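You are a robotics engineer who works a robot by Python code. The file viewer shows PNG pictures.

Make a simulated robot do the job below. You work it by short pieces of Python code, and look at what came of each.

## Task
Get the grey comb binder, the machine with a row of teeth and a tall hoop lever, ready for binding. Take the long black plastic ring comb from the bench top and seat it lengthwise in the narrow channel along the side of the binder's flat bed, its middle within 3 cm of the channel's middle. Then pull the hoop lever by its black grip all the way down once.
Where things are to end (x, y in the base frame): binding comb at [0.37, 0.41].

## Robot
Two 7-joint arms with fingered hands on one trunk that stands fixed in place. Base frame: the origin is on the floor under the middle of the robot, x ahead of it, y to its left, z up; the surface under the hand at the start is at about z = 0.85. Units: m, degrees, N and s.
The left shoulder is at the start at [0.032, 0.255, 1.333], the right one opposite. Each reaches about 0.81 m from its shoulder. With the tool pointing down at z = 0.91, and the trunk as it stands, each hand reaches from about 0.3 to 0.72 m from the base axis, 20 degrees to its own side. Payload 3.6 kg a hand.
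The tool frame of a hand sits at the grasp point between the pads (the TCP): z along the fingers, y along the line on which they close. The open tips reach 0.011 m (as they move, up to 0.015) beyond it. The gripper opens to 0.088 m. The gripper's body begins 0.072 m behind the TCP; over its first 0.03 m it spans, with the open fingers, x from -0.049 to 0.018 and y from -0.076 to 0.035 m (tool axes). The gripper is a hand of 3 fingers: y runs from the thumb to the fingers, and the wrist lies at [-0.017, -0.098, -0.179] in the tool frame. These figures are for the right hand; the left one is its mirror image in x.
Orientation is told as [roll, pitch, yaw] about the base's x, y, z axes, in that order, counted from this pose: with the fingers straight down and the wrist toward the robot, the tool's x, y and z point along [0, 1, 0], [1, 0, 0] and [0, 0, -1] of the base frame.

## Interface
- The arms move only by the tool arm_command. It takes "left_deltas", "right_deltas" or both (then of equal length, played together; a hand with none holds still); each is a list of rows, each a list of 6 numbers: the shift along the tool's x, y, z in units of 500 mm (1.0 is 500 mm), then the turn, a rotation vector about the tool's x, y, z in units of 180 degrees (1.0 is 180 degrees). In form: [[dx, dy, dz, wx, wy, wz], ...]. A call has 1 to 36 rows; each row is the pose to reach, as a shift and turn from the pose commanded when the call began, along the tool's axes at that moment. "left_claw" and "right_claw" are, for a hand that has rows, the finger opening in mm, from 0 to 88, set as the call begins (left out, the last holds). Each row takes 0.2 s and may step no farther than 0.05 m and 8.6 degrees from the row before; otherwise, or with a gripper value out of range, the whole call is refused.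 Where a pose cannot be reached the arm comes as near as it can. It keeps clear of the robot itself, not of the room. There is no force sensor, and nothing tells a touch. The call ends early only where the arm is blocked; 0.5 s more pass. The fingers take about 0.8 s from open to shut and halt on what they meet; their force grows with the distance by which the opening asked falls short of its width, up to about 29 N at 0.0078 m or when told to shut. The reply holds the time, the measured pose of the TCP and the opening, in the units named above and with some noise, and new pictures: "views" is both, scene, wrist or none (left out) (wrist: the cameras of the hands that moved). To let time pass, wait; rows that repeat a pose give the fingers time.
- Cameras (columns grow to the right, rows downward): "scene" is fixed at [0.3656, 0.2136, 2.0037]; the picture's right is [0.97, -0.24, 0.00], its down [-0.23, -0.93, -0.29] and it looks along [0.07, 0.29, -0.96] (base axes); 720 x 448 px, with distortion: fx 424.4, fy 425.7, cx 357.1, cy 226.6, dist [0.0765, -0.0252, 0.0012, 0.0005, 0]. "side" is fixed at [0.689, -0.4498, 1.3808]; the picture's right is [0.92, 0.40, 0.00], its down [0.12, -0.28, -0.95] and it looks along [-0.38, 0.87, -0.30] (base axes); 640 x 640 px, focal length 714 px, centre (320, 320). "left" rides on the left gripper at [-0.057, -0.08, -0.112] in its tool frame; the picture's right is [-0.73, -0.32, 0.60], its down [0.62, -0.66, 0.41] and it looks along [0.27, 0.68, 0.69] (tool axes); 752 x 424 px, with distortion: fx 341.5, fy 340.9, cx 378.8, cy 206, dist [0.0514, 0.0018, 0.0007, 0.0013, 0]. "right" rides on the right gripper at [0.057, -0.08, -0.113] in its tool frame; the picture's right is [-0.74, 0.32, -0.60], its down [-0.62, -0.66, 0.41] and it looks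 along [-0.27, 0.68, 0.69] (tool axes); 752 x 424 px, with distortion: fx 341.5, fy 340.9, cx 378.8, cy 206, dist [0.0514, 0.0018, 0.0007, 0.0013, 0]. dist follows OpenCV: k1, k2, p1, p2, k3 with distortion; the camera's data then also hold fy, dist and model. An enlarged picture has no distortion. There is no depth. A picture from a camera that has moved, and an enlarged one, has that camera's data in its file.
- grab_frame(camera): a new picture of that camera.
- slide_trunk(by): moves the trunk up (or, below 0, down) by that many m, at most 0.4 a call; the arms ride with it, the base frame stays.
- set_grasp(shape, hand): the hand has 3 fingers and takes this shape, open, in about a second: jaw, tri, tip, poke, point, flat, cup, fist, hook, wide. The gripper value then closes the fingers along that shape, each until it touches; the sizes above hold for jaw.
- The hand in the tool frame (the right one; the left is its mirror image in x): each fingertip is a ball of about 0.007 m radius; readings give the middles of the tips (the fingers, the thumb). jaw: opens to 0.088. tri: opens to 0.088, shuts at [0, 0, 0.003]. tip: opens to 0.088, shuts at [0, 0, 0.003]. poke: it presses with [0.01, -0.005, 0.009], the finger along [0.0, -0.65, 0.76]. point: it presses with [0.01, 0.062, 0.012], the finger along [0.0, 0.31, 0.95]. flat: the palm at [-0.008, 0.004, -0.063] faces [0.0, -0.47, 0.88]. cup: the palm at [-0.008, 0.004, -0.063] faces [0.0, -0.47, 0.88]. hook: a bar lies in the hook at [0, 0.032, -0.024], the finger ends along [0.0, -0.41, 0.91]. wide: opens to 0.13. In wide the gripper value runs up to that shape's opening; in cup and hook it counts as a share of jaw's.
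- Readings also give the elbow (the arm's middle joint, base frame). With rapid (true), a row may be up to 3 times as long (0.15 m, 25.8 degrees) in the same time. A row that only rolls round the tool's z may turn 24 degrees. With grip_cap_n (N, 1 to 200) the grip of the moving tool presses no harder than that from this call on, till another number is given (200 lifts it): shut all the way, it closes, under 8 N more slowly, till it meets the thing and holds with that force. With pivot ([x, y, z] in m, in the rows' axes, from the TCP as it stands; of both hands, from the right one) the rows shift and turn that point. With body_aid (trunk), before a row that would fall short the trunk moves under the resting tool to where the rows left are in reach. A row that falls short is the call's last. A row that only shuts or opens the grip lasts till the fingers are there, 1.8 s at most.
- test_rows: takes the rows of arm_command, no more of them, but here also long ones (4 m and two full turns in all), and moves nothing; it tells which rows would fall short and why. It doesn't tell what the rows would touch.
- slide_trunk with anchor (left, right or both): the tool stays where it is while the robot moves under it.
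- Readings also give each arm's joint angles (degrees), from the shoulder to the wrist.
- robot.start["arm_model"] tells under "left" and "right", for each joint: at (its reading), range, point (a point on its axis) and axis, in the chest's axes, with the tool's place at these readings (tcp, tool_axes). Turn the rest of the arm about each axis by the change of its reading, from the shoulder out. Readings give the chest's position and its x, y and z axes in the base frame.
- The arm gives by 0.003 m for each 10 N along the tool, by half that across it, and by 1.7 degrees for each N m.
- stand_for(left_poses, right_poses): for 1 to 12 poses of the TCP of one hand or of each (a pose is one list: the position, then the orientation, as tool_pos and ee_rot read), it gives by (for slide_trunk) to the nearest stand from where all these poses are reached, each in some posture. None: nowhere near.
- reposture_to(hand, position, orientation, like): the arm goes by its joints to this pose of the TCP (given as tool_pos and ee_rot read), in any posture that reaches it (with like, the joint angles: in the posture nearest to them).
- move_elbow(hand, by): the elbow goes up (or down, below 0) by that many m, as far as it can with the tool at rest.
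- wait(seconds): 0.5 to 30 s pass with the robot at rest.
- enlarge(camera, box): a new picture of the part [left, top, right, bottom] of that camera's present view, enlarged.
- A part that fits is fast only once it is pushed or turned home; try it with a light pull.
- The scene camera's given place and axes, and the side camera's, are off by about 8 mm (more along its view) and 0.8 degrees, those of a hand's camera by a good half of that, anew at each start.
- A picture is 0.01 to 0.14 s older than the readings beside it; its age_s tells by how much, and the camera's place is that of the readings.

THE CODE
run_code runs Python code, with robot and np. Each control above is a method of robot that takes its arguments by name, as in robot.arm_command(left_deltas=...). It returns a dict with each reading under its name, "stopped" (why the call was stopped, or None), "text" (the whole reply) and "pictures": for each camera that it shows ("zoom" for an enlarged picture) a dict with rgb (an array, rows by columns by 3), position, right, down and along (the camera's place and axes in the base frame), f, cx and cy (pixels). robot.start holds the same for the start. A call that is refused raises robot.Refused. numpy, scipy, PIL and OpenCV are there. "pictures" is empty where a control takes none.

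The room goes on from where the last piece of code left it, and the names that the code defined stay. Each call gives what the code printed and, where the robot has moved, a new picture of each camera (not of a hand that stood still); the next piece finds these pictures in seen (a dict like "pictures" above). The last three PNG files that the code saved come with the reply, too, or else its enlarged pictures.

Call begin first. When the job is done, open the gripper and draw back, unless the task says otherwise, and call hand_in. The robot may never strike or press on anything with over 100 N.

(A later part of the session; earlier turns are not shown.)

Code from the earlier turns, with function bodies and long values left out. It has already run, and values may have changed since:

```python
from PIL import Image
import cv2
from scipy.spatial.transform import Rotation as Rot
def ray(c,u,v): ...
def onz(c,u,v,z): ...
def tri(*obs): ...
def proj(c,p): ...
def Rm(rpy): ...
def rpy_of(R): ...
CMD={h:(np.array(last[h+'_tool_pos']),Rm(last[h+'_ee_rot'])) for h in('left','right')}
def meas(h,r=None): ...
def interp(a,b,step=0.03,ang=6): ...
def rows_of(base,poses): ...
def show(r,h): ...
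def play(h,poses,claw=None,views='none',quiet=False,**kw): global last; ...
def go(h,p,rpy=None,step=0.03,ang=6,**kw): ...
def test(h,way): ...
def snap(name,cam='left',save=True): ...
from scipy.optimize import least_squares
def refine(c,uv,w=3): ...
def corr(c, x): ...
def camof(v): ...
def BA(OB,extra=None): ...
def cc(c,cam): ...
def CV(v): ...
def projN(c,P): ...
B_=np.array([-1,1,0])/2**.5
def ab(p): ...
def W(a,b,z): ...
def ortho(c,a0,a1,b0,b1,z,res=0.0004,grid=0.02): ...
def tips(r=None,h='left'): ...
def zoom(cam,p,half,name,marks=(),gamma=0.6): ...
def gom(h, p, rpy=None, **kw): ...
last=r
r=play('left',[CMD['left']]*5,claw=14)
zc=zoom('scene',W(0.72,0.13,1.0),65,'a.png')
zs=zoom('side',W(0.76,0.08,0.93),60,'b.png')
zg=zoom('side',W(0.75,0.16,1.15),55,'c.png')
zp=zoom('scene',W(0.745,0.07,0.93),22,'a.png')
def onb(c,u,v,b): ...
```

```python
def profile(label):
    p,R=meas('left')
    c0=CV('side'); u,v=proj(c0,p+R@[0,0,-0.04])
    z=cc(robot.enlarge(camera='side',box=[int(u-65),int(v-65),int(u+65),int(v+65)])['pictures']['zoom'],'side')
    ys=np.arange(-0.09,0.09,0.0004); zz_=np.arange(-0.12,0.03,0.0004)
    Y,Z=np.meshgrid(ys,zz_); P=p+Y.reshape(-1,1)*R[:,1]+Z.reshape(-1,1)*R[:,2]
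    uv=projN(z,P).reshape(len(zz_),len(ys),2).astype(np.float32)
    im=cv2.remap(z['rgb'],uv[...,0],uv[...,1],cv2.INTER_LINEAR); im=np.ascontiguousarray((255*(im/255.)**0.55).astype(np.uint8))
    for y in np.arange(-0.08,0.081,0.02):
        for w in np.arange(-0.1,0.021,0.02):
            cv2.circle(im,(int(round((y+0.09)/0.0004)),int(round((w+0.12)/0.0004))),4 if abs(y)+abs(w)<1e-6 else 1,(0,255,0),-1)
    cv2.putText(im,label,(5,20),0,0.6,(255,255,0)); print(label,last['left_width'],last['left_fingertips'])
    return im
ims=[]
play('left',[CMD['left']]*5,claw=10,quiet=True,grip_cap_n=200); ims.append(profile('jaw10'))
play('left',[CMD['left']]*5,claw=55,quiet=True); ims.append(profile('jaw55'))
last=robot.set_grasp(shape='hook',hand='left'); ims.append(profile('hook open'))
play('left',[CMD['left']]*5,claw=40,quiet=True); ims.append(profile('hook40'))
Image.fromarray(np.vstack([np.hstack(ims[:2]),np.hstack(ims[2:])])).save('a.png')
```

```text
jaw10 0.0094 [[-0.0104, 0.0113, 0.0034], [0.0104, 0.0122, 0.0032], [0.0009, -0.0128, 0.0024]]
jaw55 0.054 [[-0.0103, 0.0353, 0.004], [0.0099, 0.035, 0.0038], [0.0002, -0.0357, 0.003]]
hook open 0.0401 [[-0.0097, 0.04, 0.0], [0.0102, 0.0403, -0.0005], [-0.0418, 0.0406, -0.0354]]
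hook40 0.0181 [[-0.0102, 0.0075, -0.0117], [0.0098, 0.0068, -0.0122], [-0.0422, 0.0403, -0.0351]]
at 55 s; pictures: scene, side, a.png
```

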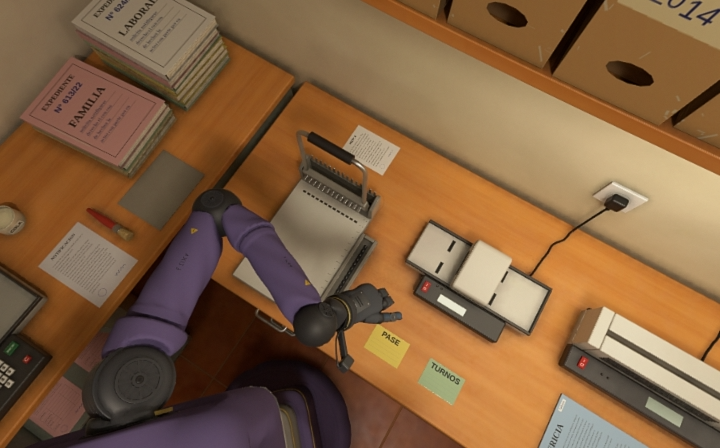

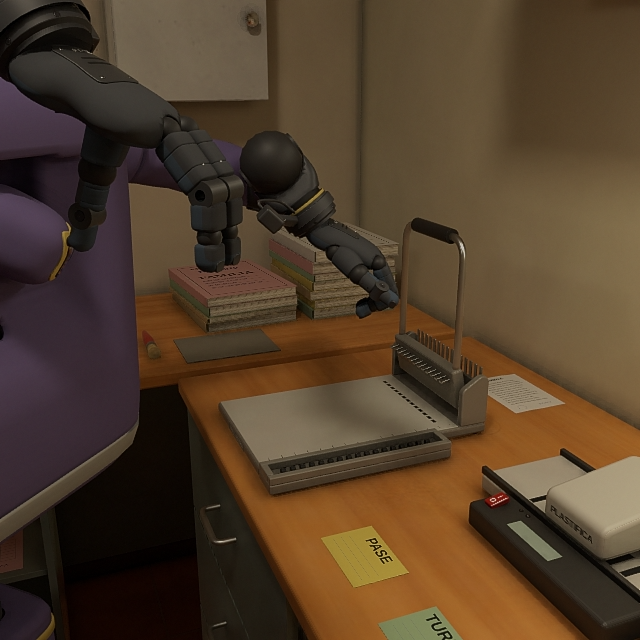

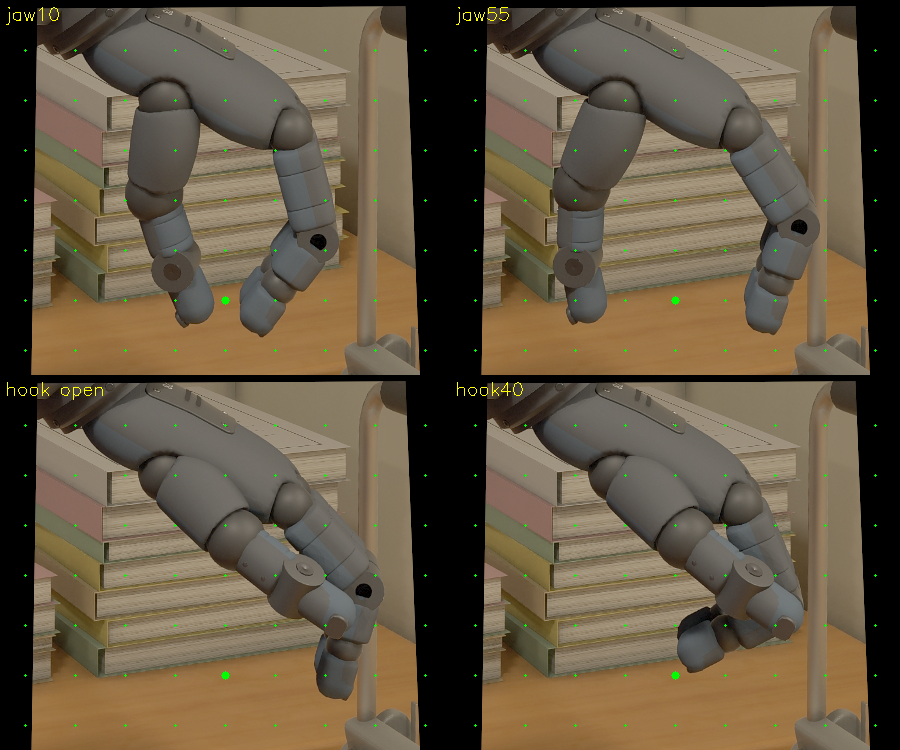

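```python
play('left',[CMD['left']]*3,claw=88,quiet=True)
last=robot.set_grasp(shape='jaw',hand='left')
play('left',[CMD['left']]*3,claw=62,quiet=True)
sc=CV('scene')
for z in (1.3,1.4,1.5,1.6): print('shelf edge',z,ab(onz(sc,365,0,z)),ab(onz(sc,719,178,z)))
print('wall',ab(onz(sc,500,195,0.853)))
piv=np.array([0.759,0.906]); g0=np.array([0.7507,1.1657]); bg=0.169
rad=np.linalg.norm(g0-piv); ph0=np.degrees(np.arctan2(piv[0]-g0[0],g0[1]-piv[1])); print(rad,ph0)
def grip(ph): return W(piv[0]-rad*np.sin(np.radians(ph)),bg,piv[1]+rad*np.cos(np.radians(ph)))
def Rt(t): return Rot.from_rotvec(-np.radians(t)*B_).as_matrix()@Rm([0,0,45])
def tcp_for(ph,t=0,off=(0,0.008,-0.045)): return grip(ph)-Rt(t)@np.array(off)
print(Rt(20)[:,2])
way=[(W(0.56,0.05,1.25),Rt(0)),(W(0.748,bg,1.21),Rt(0)),(tcp_for(ph0),Rt(0))]+[(tcp_for(p),Rt(0)) for p in range(10,91,10)]
test('left',way)
print(robot.stand_for(left_poses=[list(map(float,np.r_[p,rpy_of(R)])) for p,R in way[1:]])['text'])
show(last,'left'); print(last['chest position'],last['trunk travel left (down, up)'])
```

```text
shelf edge 1.3 [1.0111 0.2439 1.3   ] [ 1.0007 -0.4822  1.3   ]
shelf edge 1.4 [0.9258 0.194  1.4   ] [ 0.9168 -0.4292  1.4   ]
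shelf edge 1.5 [0.8404 0.1441 1.5   ] [ 0.833  -0.3762  1.5   ]
shelf edge 1.6 [0.7551 0.0942 1.6   ] [ 0.7491 -0.3231  1.6   ]
wall [ 1.0098 -0.2251  0.853 ]
0.2598325999562025 1.8305473714957343
[ 0.2418  0.2418 -0.9397]
every row is in reach
left fingertips at the last pose, as now bent (base frame): [[0.263, 0.486, 0.858], [0.249, 0.5, 0.858], [0.201, 0.439, 0.859]]
by: 0.0
t 58.2 left [0.4105 0.2954 1.1216] [-0.2, -0.1, 20.1] w 0.0623 J [53.5, 63.6, -53.2, 136.2, 42.3, -97.6, 79.5] elb [0.1705, 0.5237, 1.2456] stopped None
[0.0161, 0.0001, 1.3294] [-0.475, 0.282]
at 58 s; pictures: scene, left, side
```

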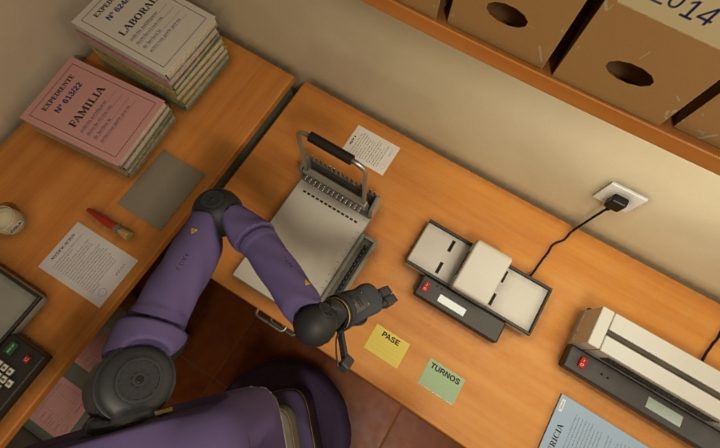

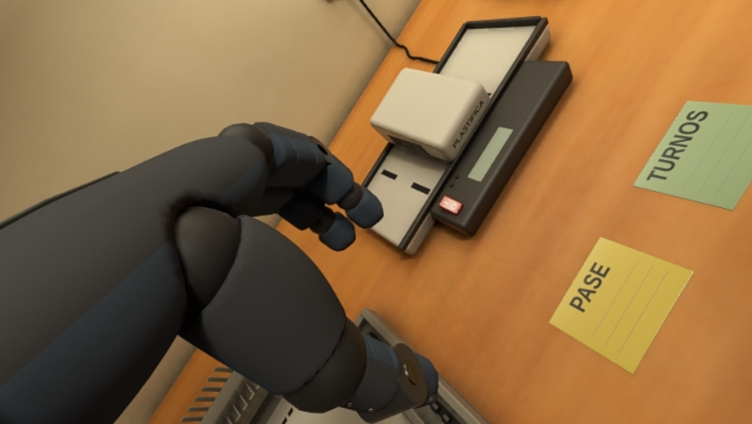

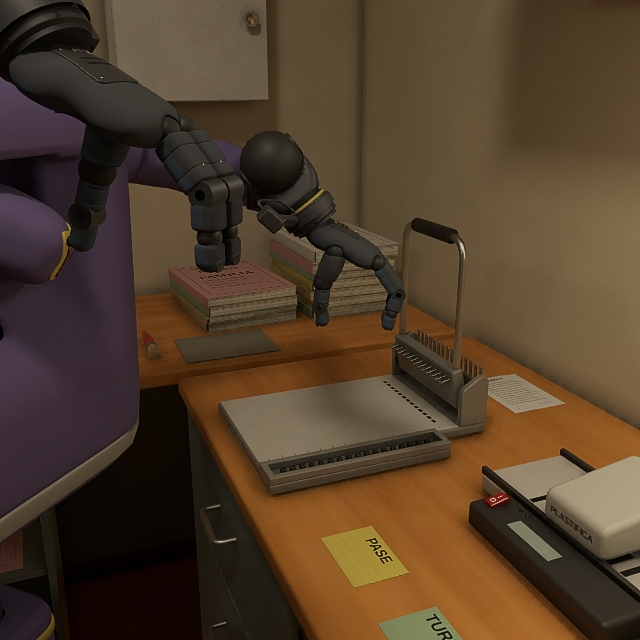

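```python
last=robot.slide_trunk(by=0.12); show(last,'left'); show(last,'right')
for h in CMD: CMD[h]=meas(h)
test('left',way)
go('left',W(0.62,0.10,1.25),Rt(0),step=0.025)
go('left',W(0.748,bg,1.21),Rt(0),step=0.02)
gom('left',W(0.748,bg,1.195),step=0.01)
print(ab(meas('left')[0]))
zg=zoom('side',W(0.75,0.16,1.19),55,'a.png',[(t,0.007) for t in tips()]+[(W(0.751,0.114,1.1657),0.011)])
zz=zoom('left',meas('left')[0]-[0,0,0.02],150,'b.png',[(W(0.751,0.114,1.1657),0.011),(W(0.751,0.169,1.1657),0.011)])
```

```text
t 60.2 left [0.4107 0.2969 1.2402] [-0.2, -0.1, 20.1] w 0.0634 J [36.8, 54.3, -34.6, 133.9, 35.6, -104.3, 68.7] elb [0.1567, 0.4963, 1.3099] stopped None
t 60.2 right [ 0.4195 -0.102   1.4097] [-0.1, 0.1, 0.0] w 0.0881 J [104.8, 33.0, -78.4, 119.6, -107.0, 98.2, -96.6] elb [0.2898, -0.4017, 1.5266] stopped None
every row is in reach
left fingertips at the last pose, as now bent (base frame): [[0.262, 0.488, 0.859], [0.248, 0.502, 0.859], [0.2, 0.44, 0.86]]
t 62.8 left [0.3678 0.5086 1.2534] [0.3, 0.0, 44.8] w 0.0634 J [12.6, 105.3, -26.1, 125.5, 55.1, -65.4, 89.7] elb [0.0344, 0.5583, 1.5278] stopped None
t 65.0 left [0.4111 0.6464 1.2127] [0.3, 0.0, 44.7] w 0.0634 J [9.9, 93.8, -24.2, 93.3, 59.6, -52.9, 61.6] elb [0.047, 0.5685, 1.4653] stopped None
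t 65.7 left [0.4098 0.6492 1.1953] [0.3, 0.0, 44.7] w 0.0634 J [8.9, 92.5, -25.3, 92.3, 57.8, -51.0, 62.6] elb [0.0452, 0.565, 1.4597] stopped None
[0.7488 0.1693 1.1953]
at 66 s; pictures: scene, right, left, side, a.png, b.png
```

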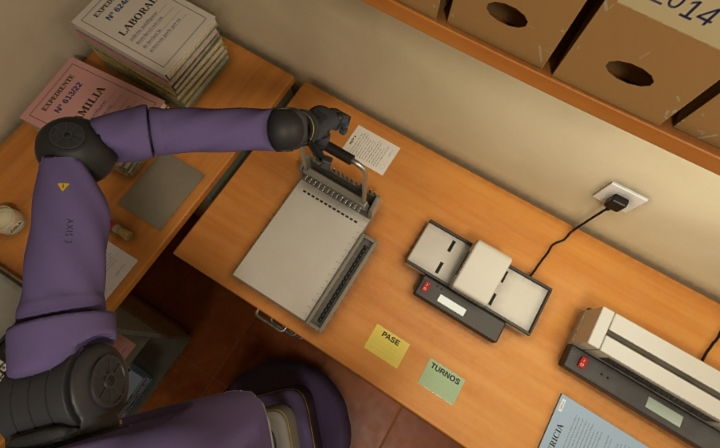

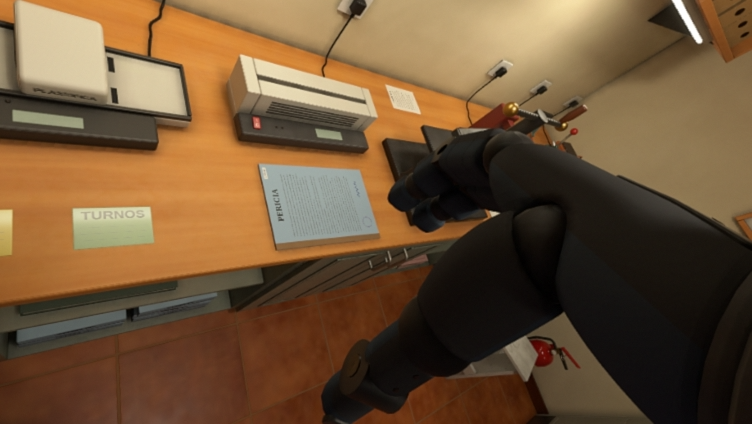

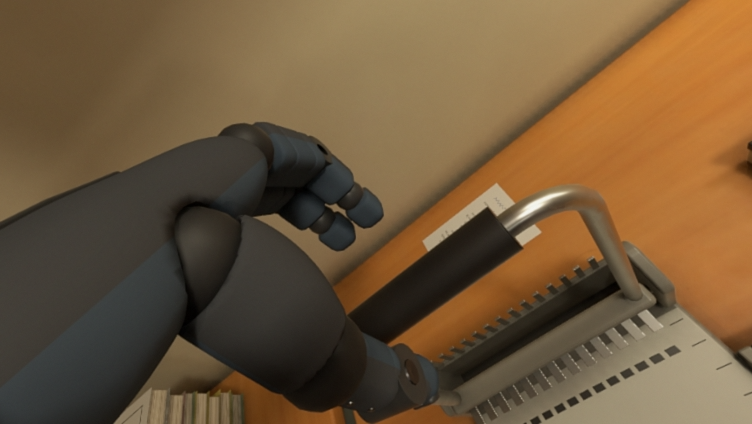

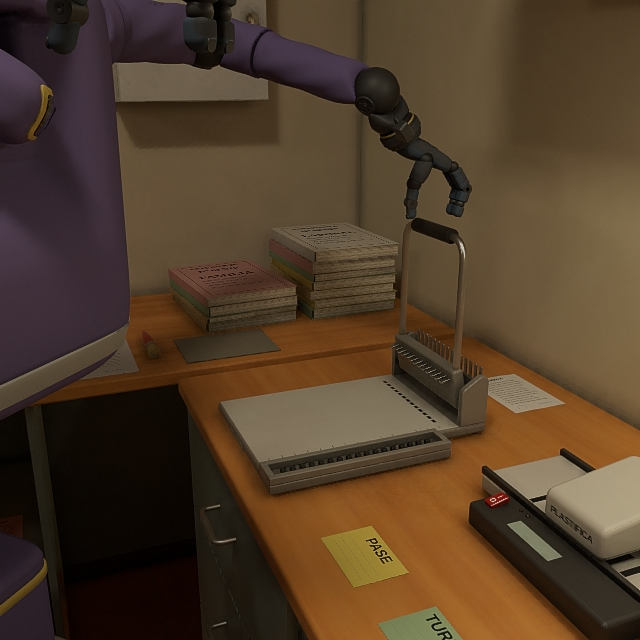

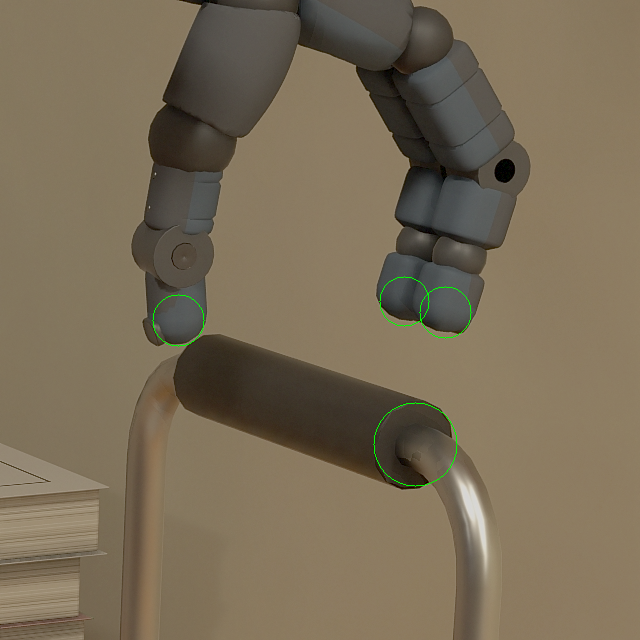

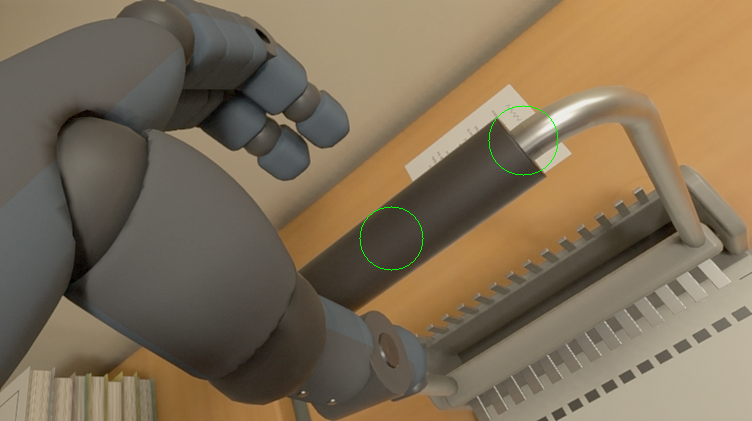

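```python
gom('left',W(0.746,bg,1.125),step=0.01)
r=play('left',[CMD['left']]*6,claw=8); print(r['left_fingertips'],ab(meas('left')[0]))
zg=zoom('side',W(0.75,0.16,1.16),55,'a.png',[(W(0.751,0.114,1.1657),0.011)])
zs0=zoom('side',W(0.68,0.08,1.03),130,'b.png')
```

```text
t 67.8 left [0.4075 0.6461 1.1261] [0.3, 0.0, 44.7] w 0.0634 J [7.3, 83.7, -27.1, 88.0, 48.3, -47.9, 64.9] elb [0.0555, 0.5632, 1.4095] stopped None
t 70.3 left [0.4075 0.6461 1.1264] [0.3, 0.0, 44.7] w 0.0085 J [7.3, 83.7, -27.1, 88.0, 48.3, -47.9, 64.9] elb [0.0555, 0.5632, 1.4095] stopped None
[[-0.0096, 0.0119, 0.0038], [0.0097, 0.0117, 0.0039], [-0.0001, -0.0123, 0.002]] [0.745  0.1687 1.1264]
at 70 s; pictures: scene, left, side, a.png, b.png
```

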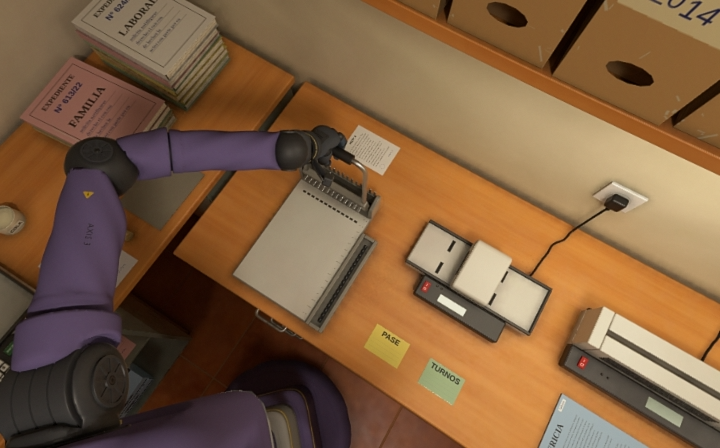

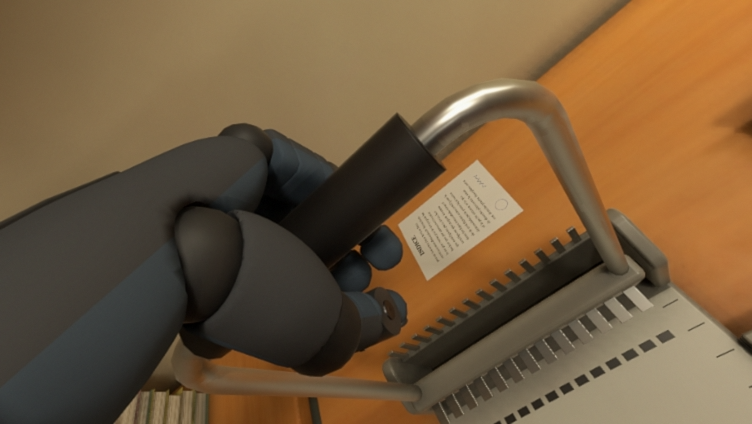

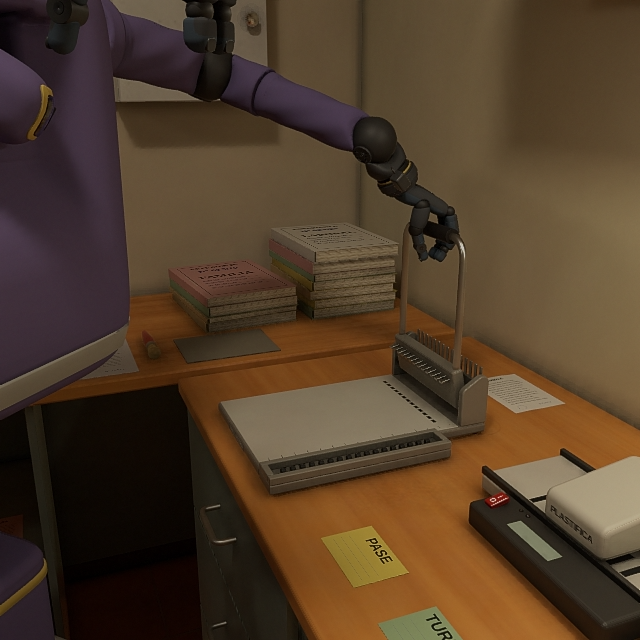

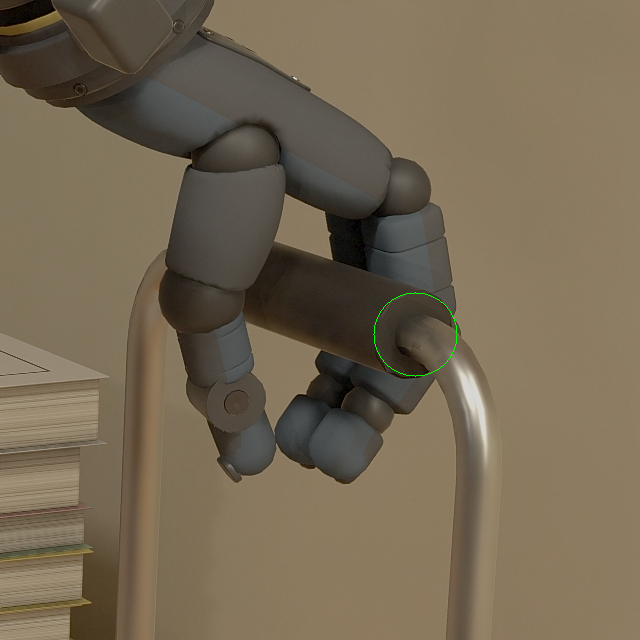

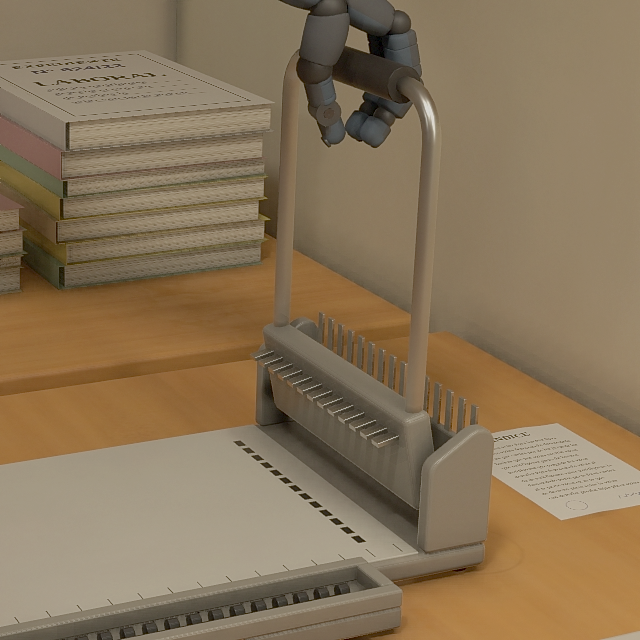

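```python
OFF=np.array([0,0.010,-0.042])
bias=CMD['left'][0]-meas('left')[0]; print(bias)
def arc(p1,p2,st=1.5,off=None,t1=0,t2=0):
    n=max(1,int(np.ceil(abs(p2-p1)/st)))
    return [(tcp_for(p1+(p2-p1)*k/n,t1+(t2-t1)*k/n,OFF if off is None else off)+bias,Rt(t1+(t2-t1)*k/n)) for k in range(1,n+1)]
def state(ph,tag=''):
    p,R=meas('left'); print('err meas-cmd (a,b,z)',ab(p-(CMD['left'][0]-bias)),'rot',np.degrees(Rot.from_matrix(CMD['left'][1].T@R).as_rotvec()),last['left_width'],last['left_fingertips'])
    g=grip(ph)-(bg-0.114)*B_
    zg=zoom('side',g+[0,0,-0.01],55,'a.png',[(g,0.011)])
    zb=zoom('side',W(0.73,0.08,0.92),55,'b.png')
    return zg,zb
play('left',arc(ph0,22))
zg1,zb1=state(22)
```

```text
[-0.0016  0.0021 -0.0044]
t 73.5 left [0.3403 0.5816 1.1035] [0.3, 0.0, 44.7] w 0.0085 J [-1.5, 98.1, -39.5, 109.6, 31.2, -43.6, 101.6] elb [0.045, 0.5647, 1.4786] stopped None
err meas-cmd (a,b,z) [ 0.0002  0.0016 -0.0014] rot [-0.0008  0.3     0.3   ] 0.0085 [[-0.0096, 0.0119, 0.0038], [0.0097, 0.0117, 0.0039], [-0.0001, -0.0123, 0.002]]
at 73 s; pictures: scene, left, side, a.png, b.png
```

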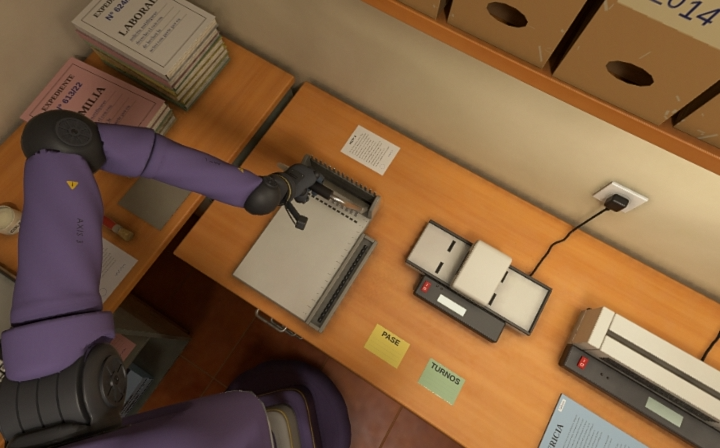

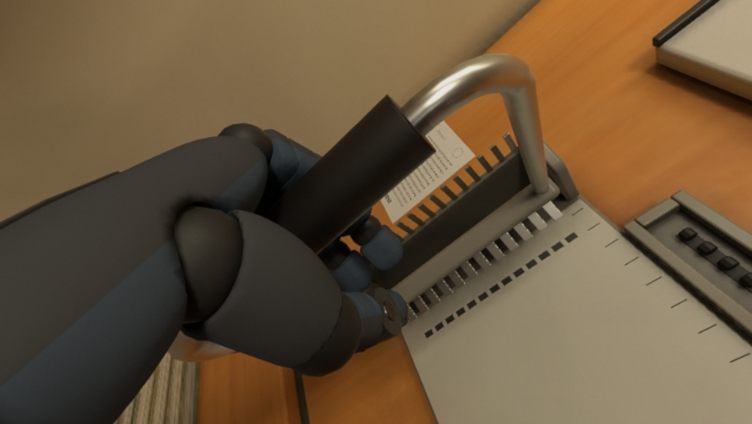

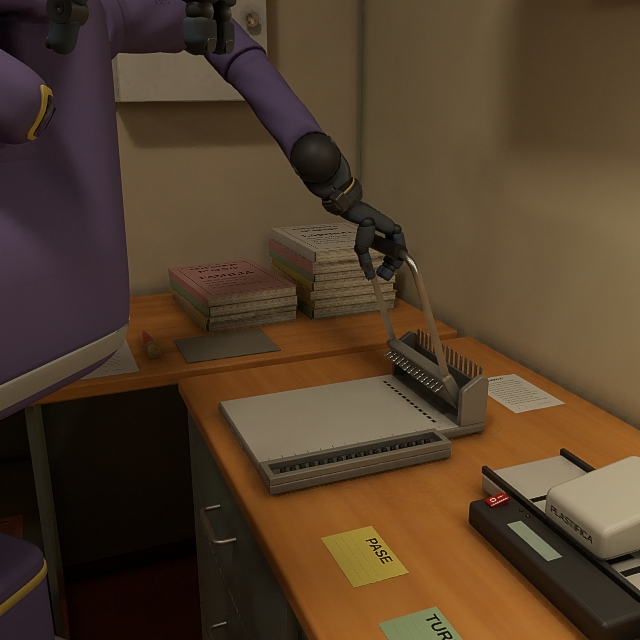

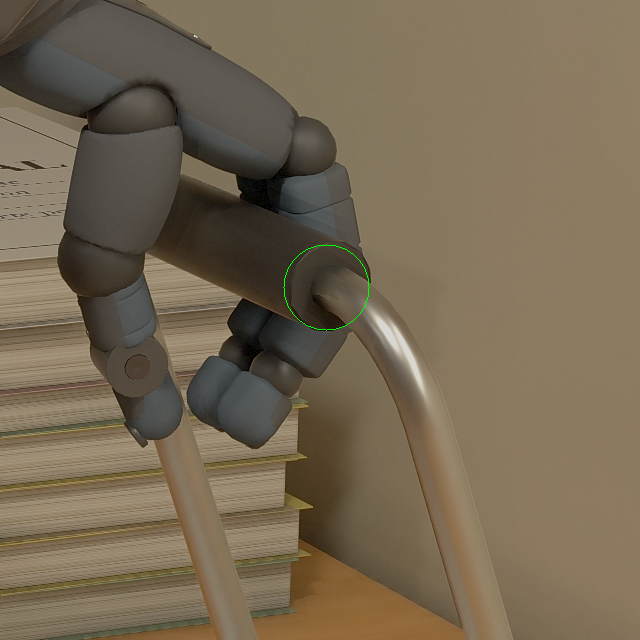

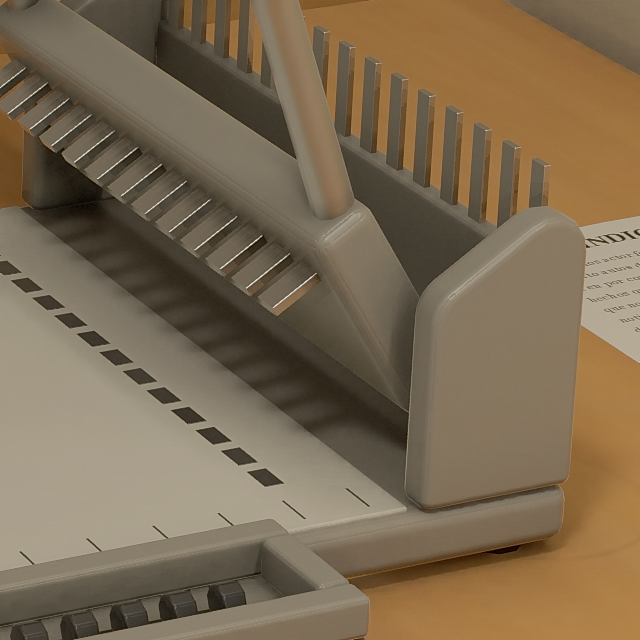

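```python
Q0=np.array([[0.7512,1.1657],[0.7471,0.9627],[0.7242,0.9415]])
def fitpiv(obs):
    Q=np.array([ab(onb(c,u,v,b))[[0,2]] for (c,u,v),b in zip(obs,(0.114,0.0762,0.0823))])
    def f(x):
        c,s=np.cos(x[2]),np.sin(x[2]); Rr=np.array([[c,-s],[s,c]])
        return ((Q0[:len(Q)]-x[:2])@Rr.T+x[:2]-Q).ravel()
    s=least_squares(f,[0.759,0.906,0.5]); print(Q,'pivot',s.x[:2],'turn',np.degrees(s.x[2]),s.fun); return s.x
fitpiv([(zg1,331,287),(zb1,333,208),(zb1,270,306)])
play('left',arc(22,48))
zg2,zb2=state(48)
```

```text
[[0.6632 1.1467]
 [0.7283 0.9552]
 [0.714  0.9264]] pivot [0.7608 0.9052] turn 19.905842147137733 [-0.0001  0.0002  0.0001 -0.0006  0.      0.0004]
t 77.4 left [0.271  0.5145 1.0352] [0.3, 0.1, 44.7] w 0.0085 J [-5.2, 91.6, -50.1, 119.7, 7.5, -53.9, 122.0] elb [0.0432, 0.566, 1.4385] stopped None
err meas-cmd (a,b,z) [-0.0005  0.0032 -0.0027] rot [0.0992 0.3003 0.3003] 0.0085 [[-0.0097, 0.0111, 0.0042], [0.0108, 0.0103, 0.0035], [-0.0001, -0.0123, 0.002]]
at 77 s; pictures: scene, left, side, a.png, b.png
```

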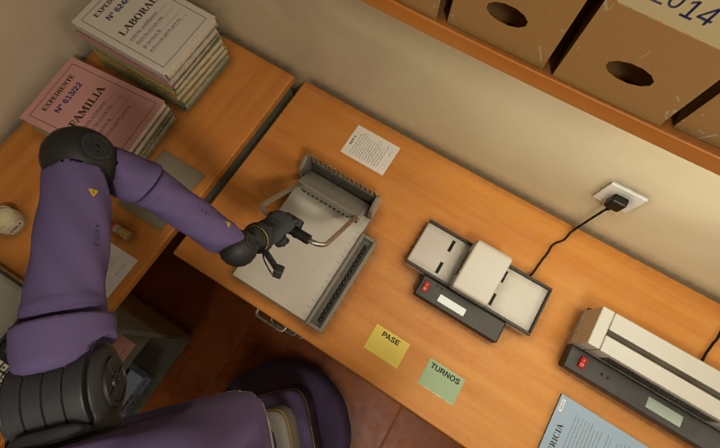

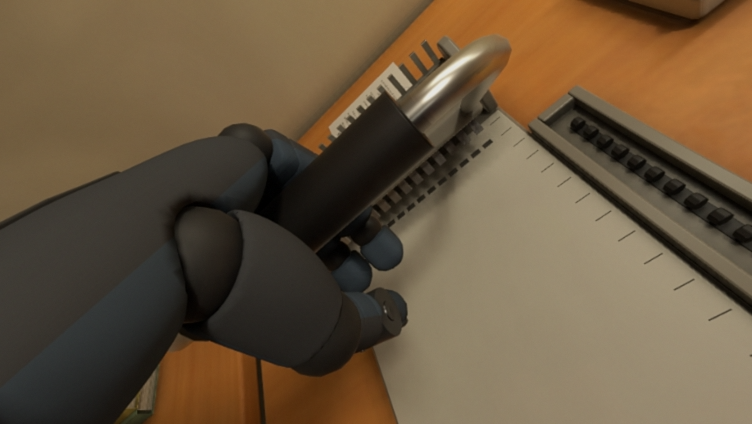

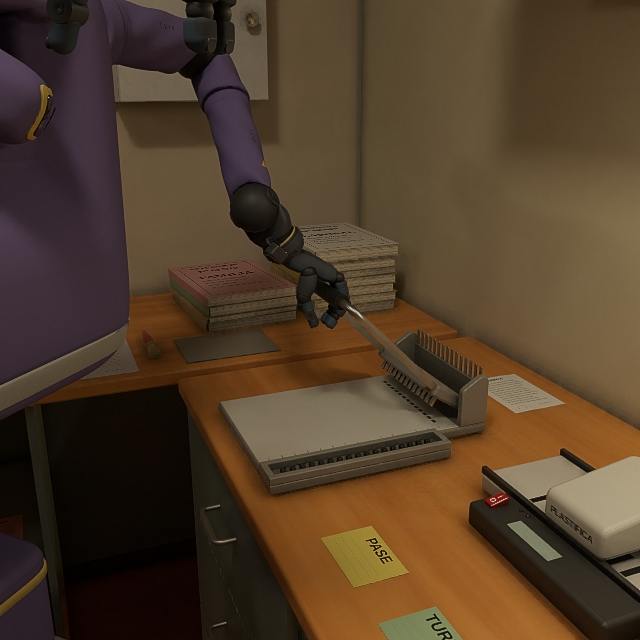

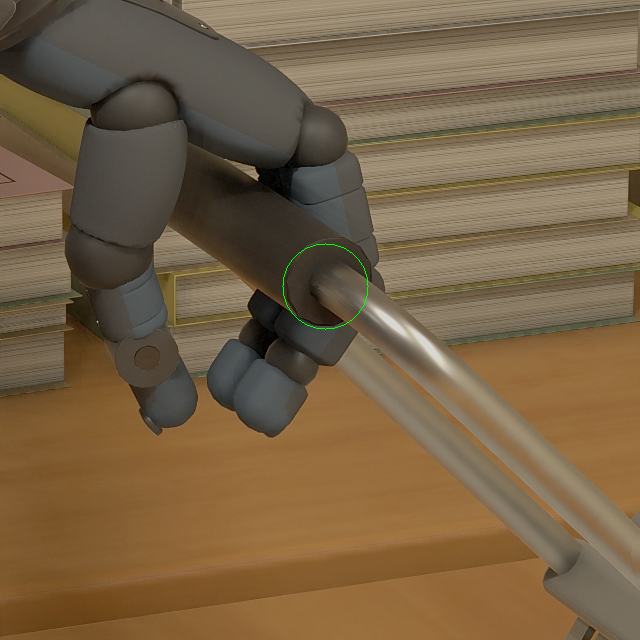

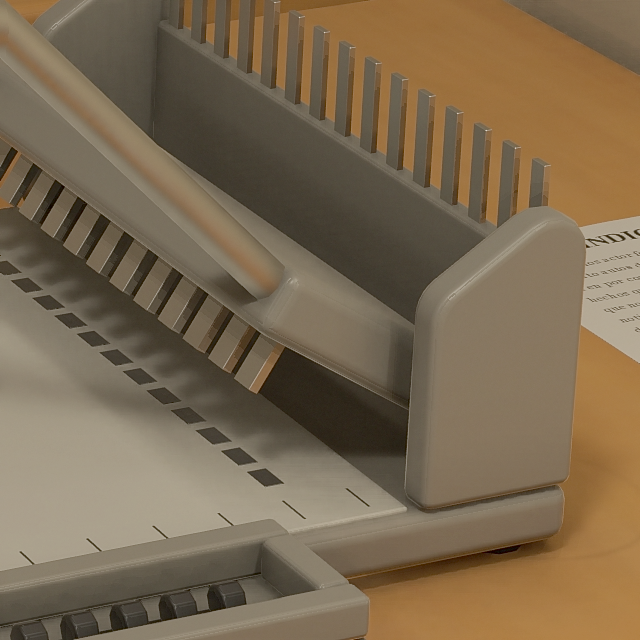

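```python
x=fitpiv([(zg2,329,285),(zb2,268,281),(zb2,247,383)])
piv=np.array([0.7603,0.9053]); g0=np.array([0.7512,1.1657])
rad=np.linalg.norm(g0-piv); ph0=np.degrees(np.arctan2(piv[0]-g0[0],g0[1]-piv[1])); print(rad,ph0)
bias=bias-0.002*B_
play('left',arc(48,68,off=OFF+[0,0,-0.002]))
zg3,zb3=state(68)
```

```text
[[0.5671 1.08  ]
 [0.7092 0.937 ]
 [0.708  0.9046]] pivot [0.7596 0.9046] turn 45.79594191191471 [-0.0005  0.0006  0.     -0.0009  0.0005  0.0003]
0.260558956860055 2.0014573769686117
t 80.6 left [0.241  0.4795 0.9575] [0.3, 0.2, 44.7] w 0.0086 J [-8.8, 77.0, -53.2, 112.7, -5.0, -58.1, 124.4] elb [0.0264, 0.5542, 1.3581] stopped None
err meas-cmd (a,b,z) [ 0.0008 -0.0004 -0.0014] rot [0.1992 0.3005 0.3005] 0.0086 [[-0.0096, 0.0126, 0.0036], [0.0093, 0.0113, 0.0035], [-0.0001, -0.0123, 0.002]]
at 81 s; pictures: scene, left, side, a.png, b.png
```

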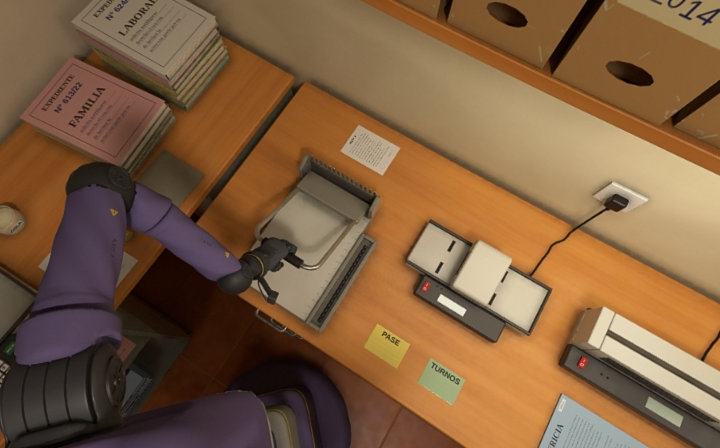

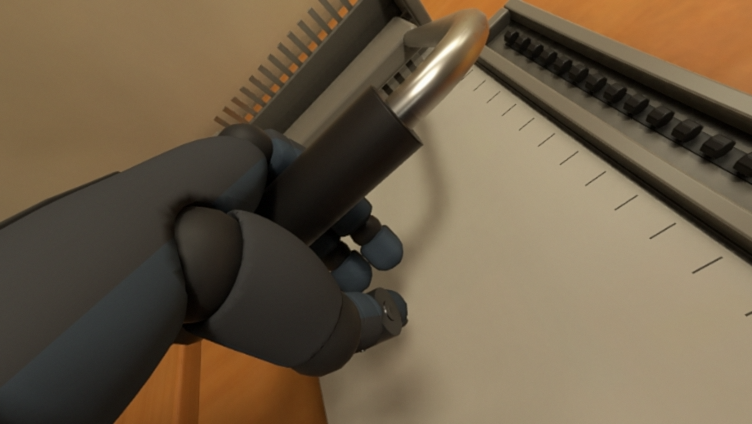

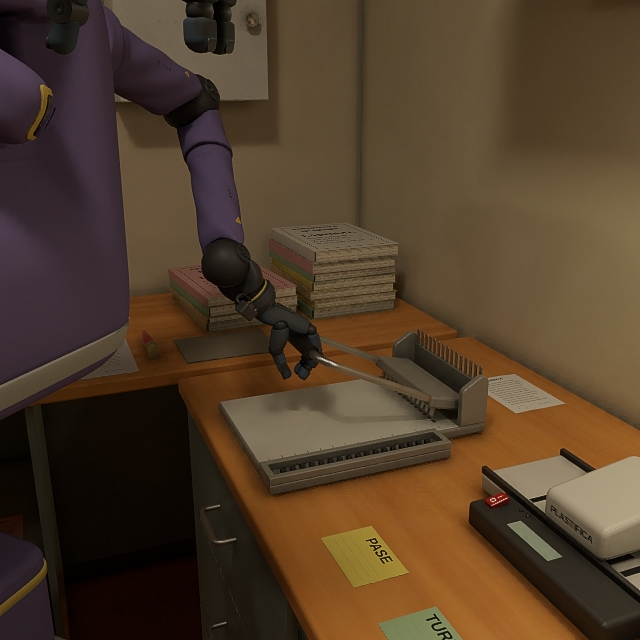

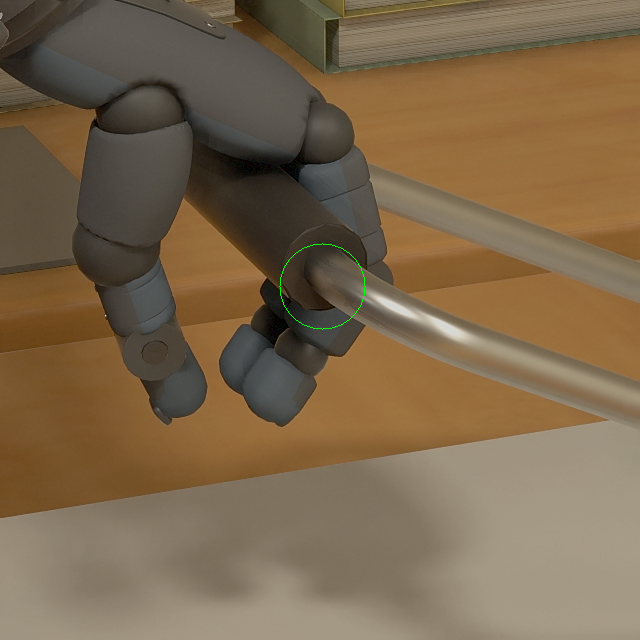

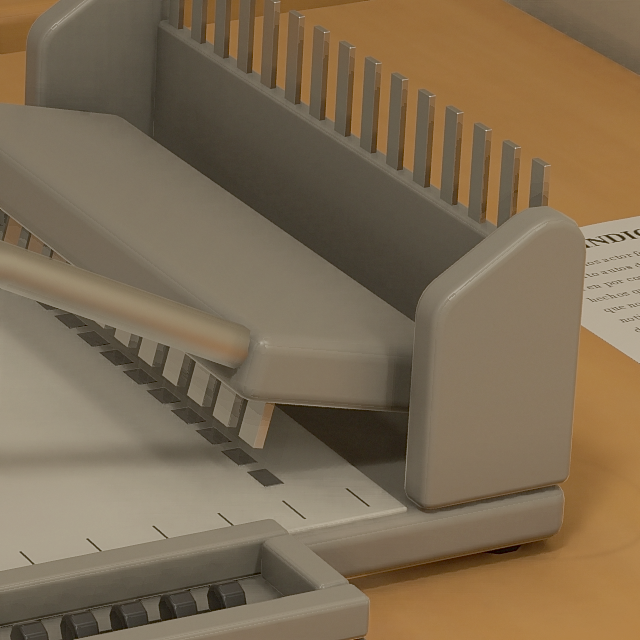

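```python
x=fitpiv([(zg3,327,268),(zb3,238,347),(zb3,250,441)])
ph=68
OFF2=OFF+[0,0,-0.002]
def stepto(p2):
    global ph
    play('left',arc(ph,p2,st=0.75,off=OFF2),quiet=True); ph=p2
    p,R=meas('left'); e=ab(p-(CMD['left'][0]-bias))
    print(ph,'tcp',ab(p),'err',e,'rot',np.degrees(Rot.from_matrix(CMD['left'][1].T@R).as_rotvec()).round(1),last['left_width'],last['stopped'])
    return e
for p2 in (70,72,74,76):
    e=stepto(p2)
    if e[2]>0.002 or last['stopped']: break
zg4,zb4=state(ph)
```

```text
[[0.5201 1.0077]
 [0.7009 0.9191]
 [0.7099 0.887 ]] pivot [0.7597 0.9038] turn 64.66165364185449 [-0.0007  0.0005  0.0002 -0.0014  0.0006  0.0009]
70 tcp [0.5061 0.1702 0.9479] err [ 0.0006  0.0012 -0.0025] rot [0.2 0.3 0.3] 0.0099 None
72 tcp [0.5032 0.1701 0.9401] err [ 0.0007  0.0011 -0.0017] rot [0.1 0.3 0.3] 0.01 None
74 tcp [0.5002 0.1708 0.9317] err [ 0.0004  0.0018 -0.0014] rot [0.1 0.3 0.3] 0.008 None
76 tcp [0.4971 0.1683 0.922 ] err [-0.0004 -0.0007 -0.0023] rot [0.1 0.3 0.3] 0.01 None
err meas-cmd (a,b,z) [-0.0004 -0.0007 -0.0023] rot [0.0992 0.3003 0.3003] 0.01 [[-0.0104, 0.0119, 0.0034], [0.0098, 0.0107, 0.0036], [-0.0001, -0.0123, 0.002]]
at 85 s; pictures: scene, left, side, a.png, b.png
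```

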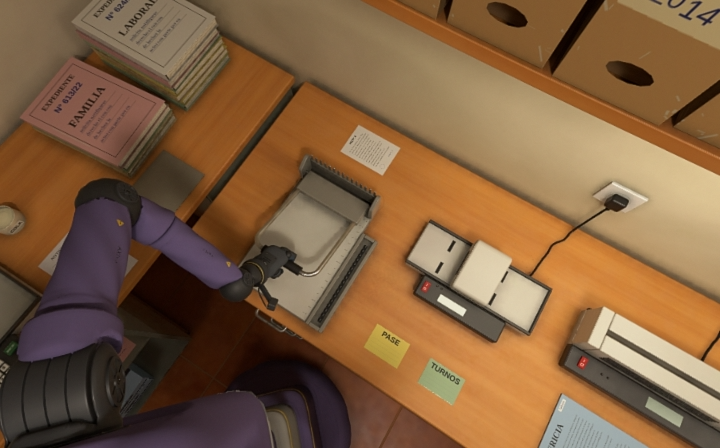

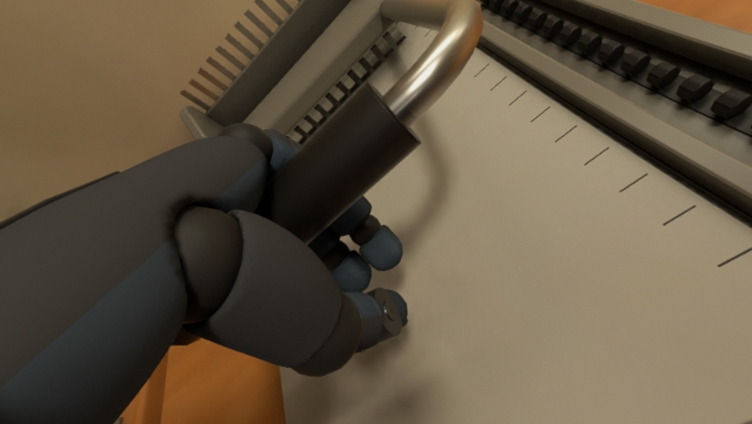

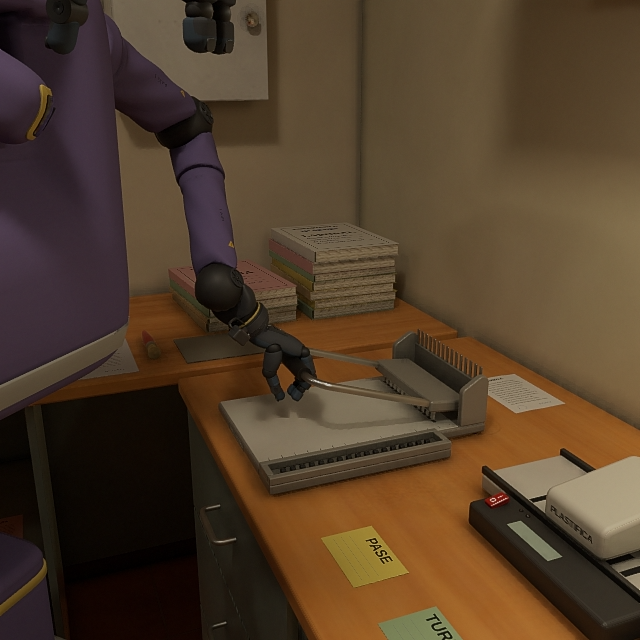

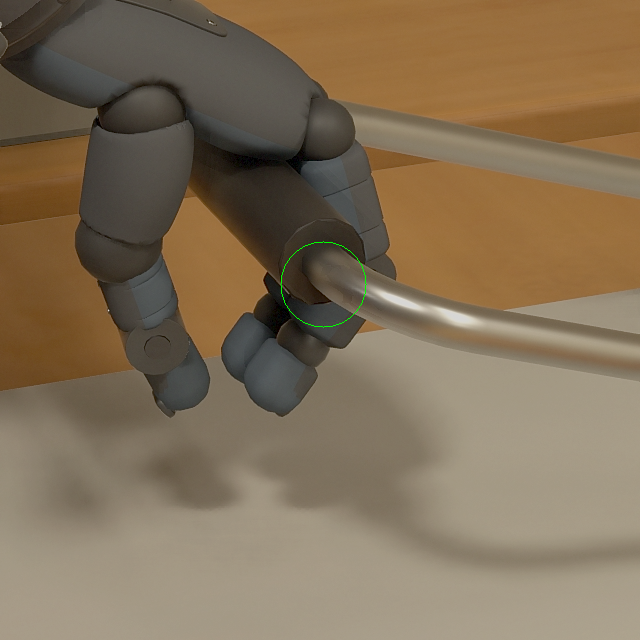

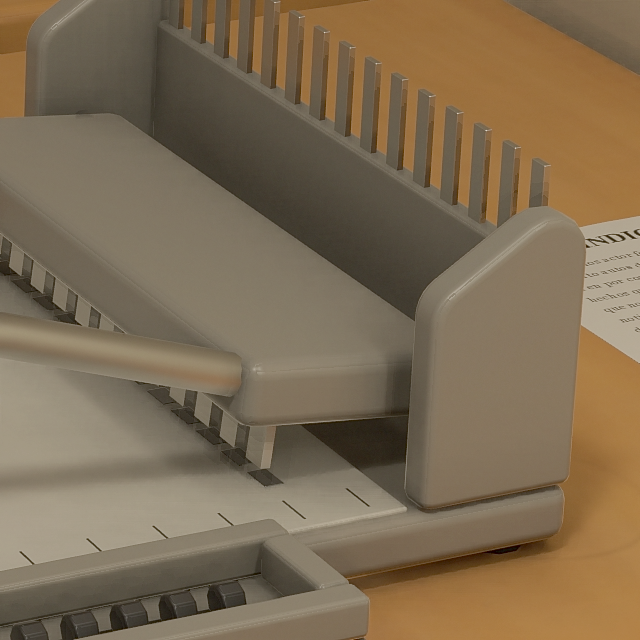

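```python
for p2 in (77,78,79,80,81,82):
    e=stepto(p2)
    if e[2]>0.002 or last['stopped']: break
zg5,zb5=state(ph)
```

```text
77 tcp [0.4965 0.1699 0.9173] err [ 0.      0.0009 -0.0026] rot [0.2 0.3 0.3] 0.0086 None
78 tcp [0.495  0.1703 0.9144] err [-0.0005  0.0013 -0.0011] rot [0.1 0.3 0.3] 0.0101 None
79 tcp [0.4946 0.1696 0.9092] err [ 0.      0.0006 -0.0018] rot [0.1 0.3 0.2] 0.0083 None
80 tcp [0.4938 0.1698 0.9057] err [ 0.0001  0.0008 -0.0008] rot [0.1 0.2 0.1] 0.0101 None
81 tcp [0.4931 0.1705 0.9004] err [ 0.0001  0.0015 -0.0017] rot [0.1 0.3 0.2] 0.0077 None
82 tcp [0.4921 0.1697 0.895 ] err [-0.0001  0.0007 -0.0026] rot [0.1 0.2 0.2] 0.0099 None
err meas-cmd (a,b,z) [-0.0001  0.0007 -0.0026] rot [0.0997 0.2002 0.2002] 0.0099 [[-0.0101, 0.0115, 0.003], [0.0094, 0.0108, 0.0033], [-0.0001, -0.0123, 0.002]]
at 90 s; pictures: scene, left, side, a.png, b.png
```

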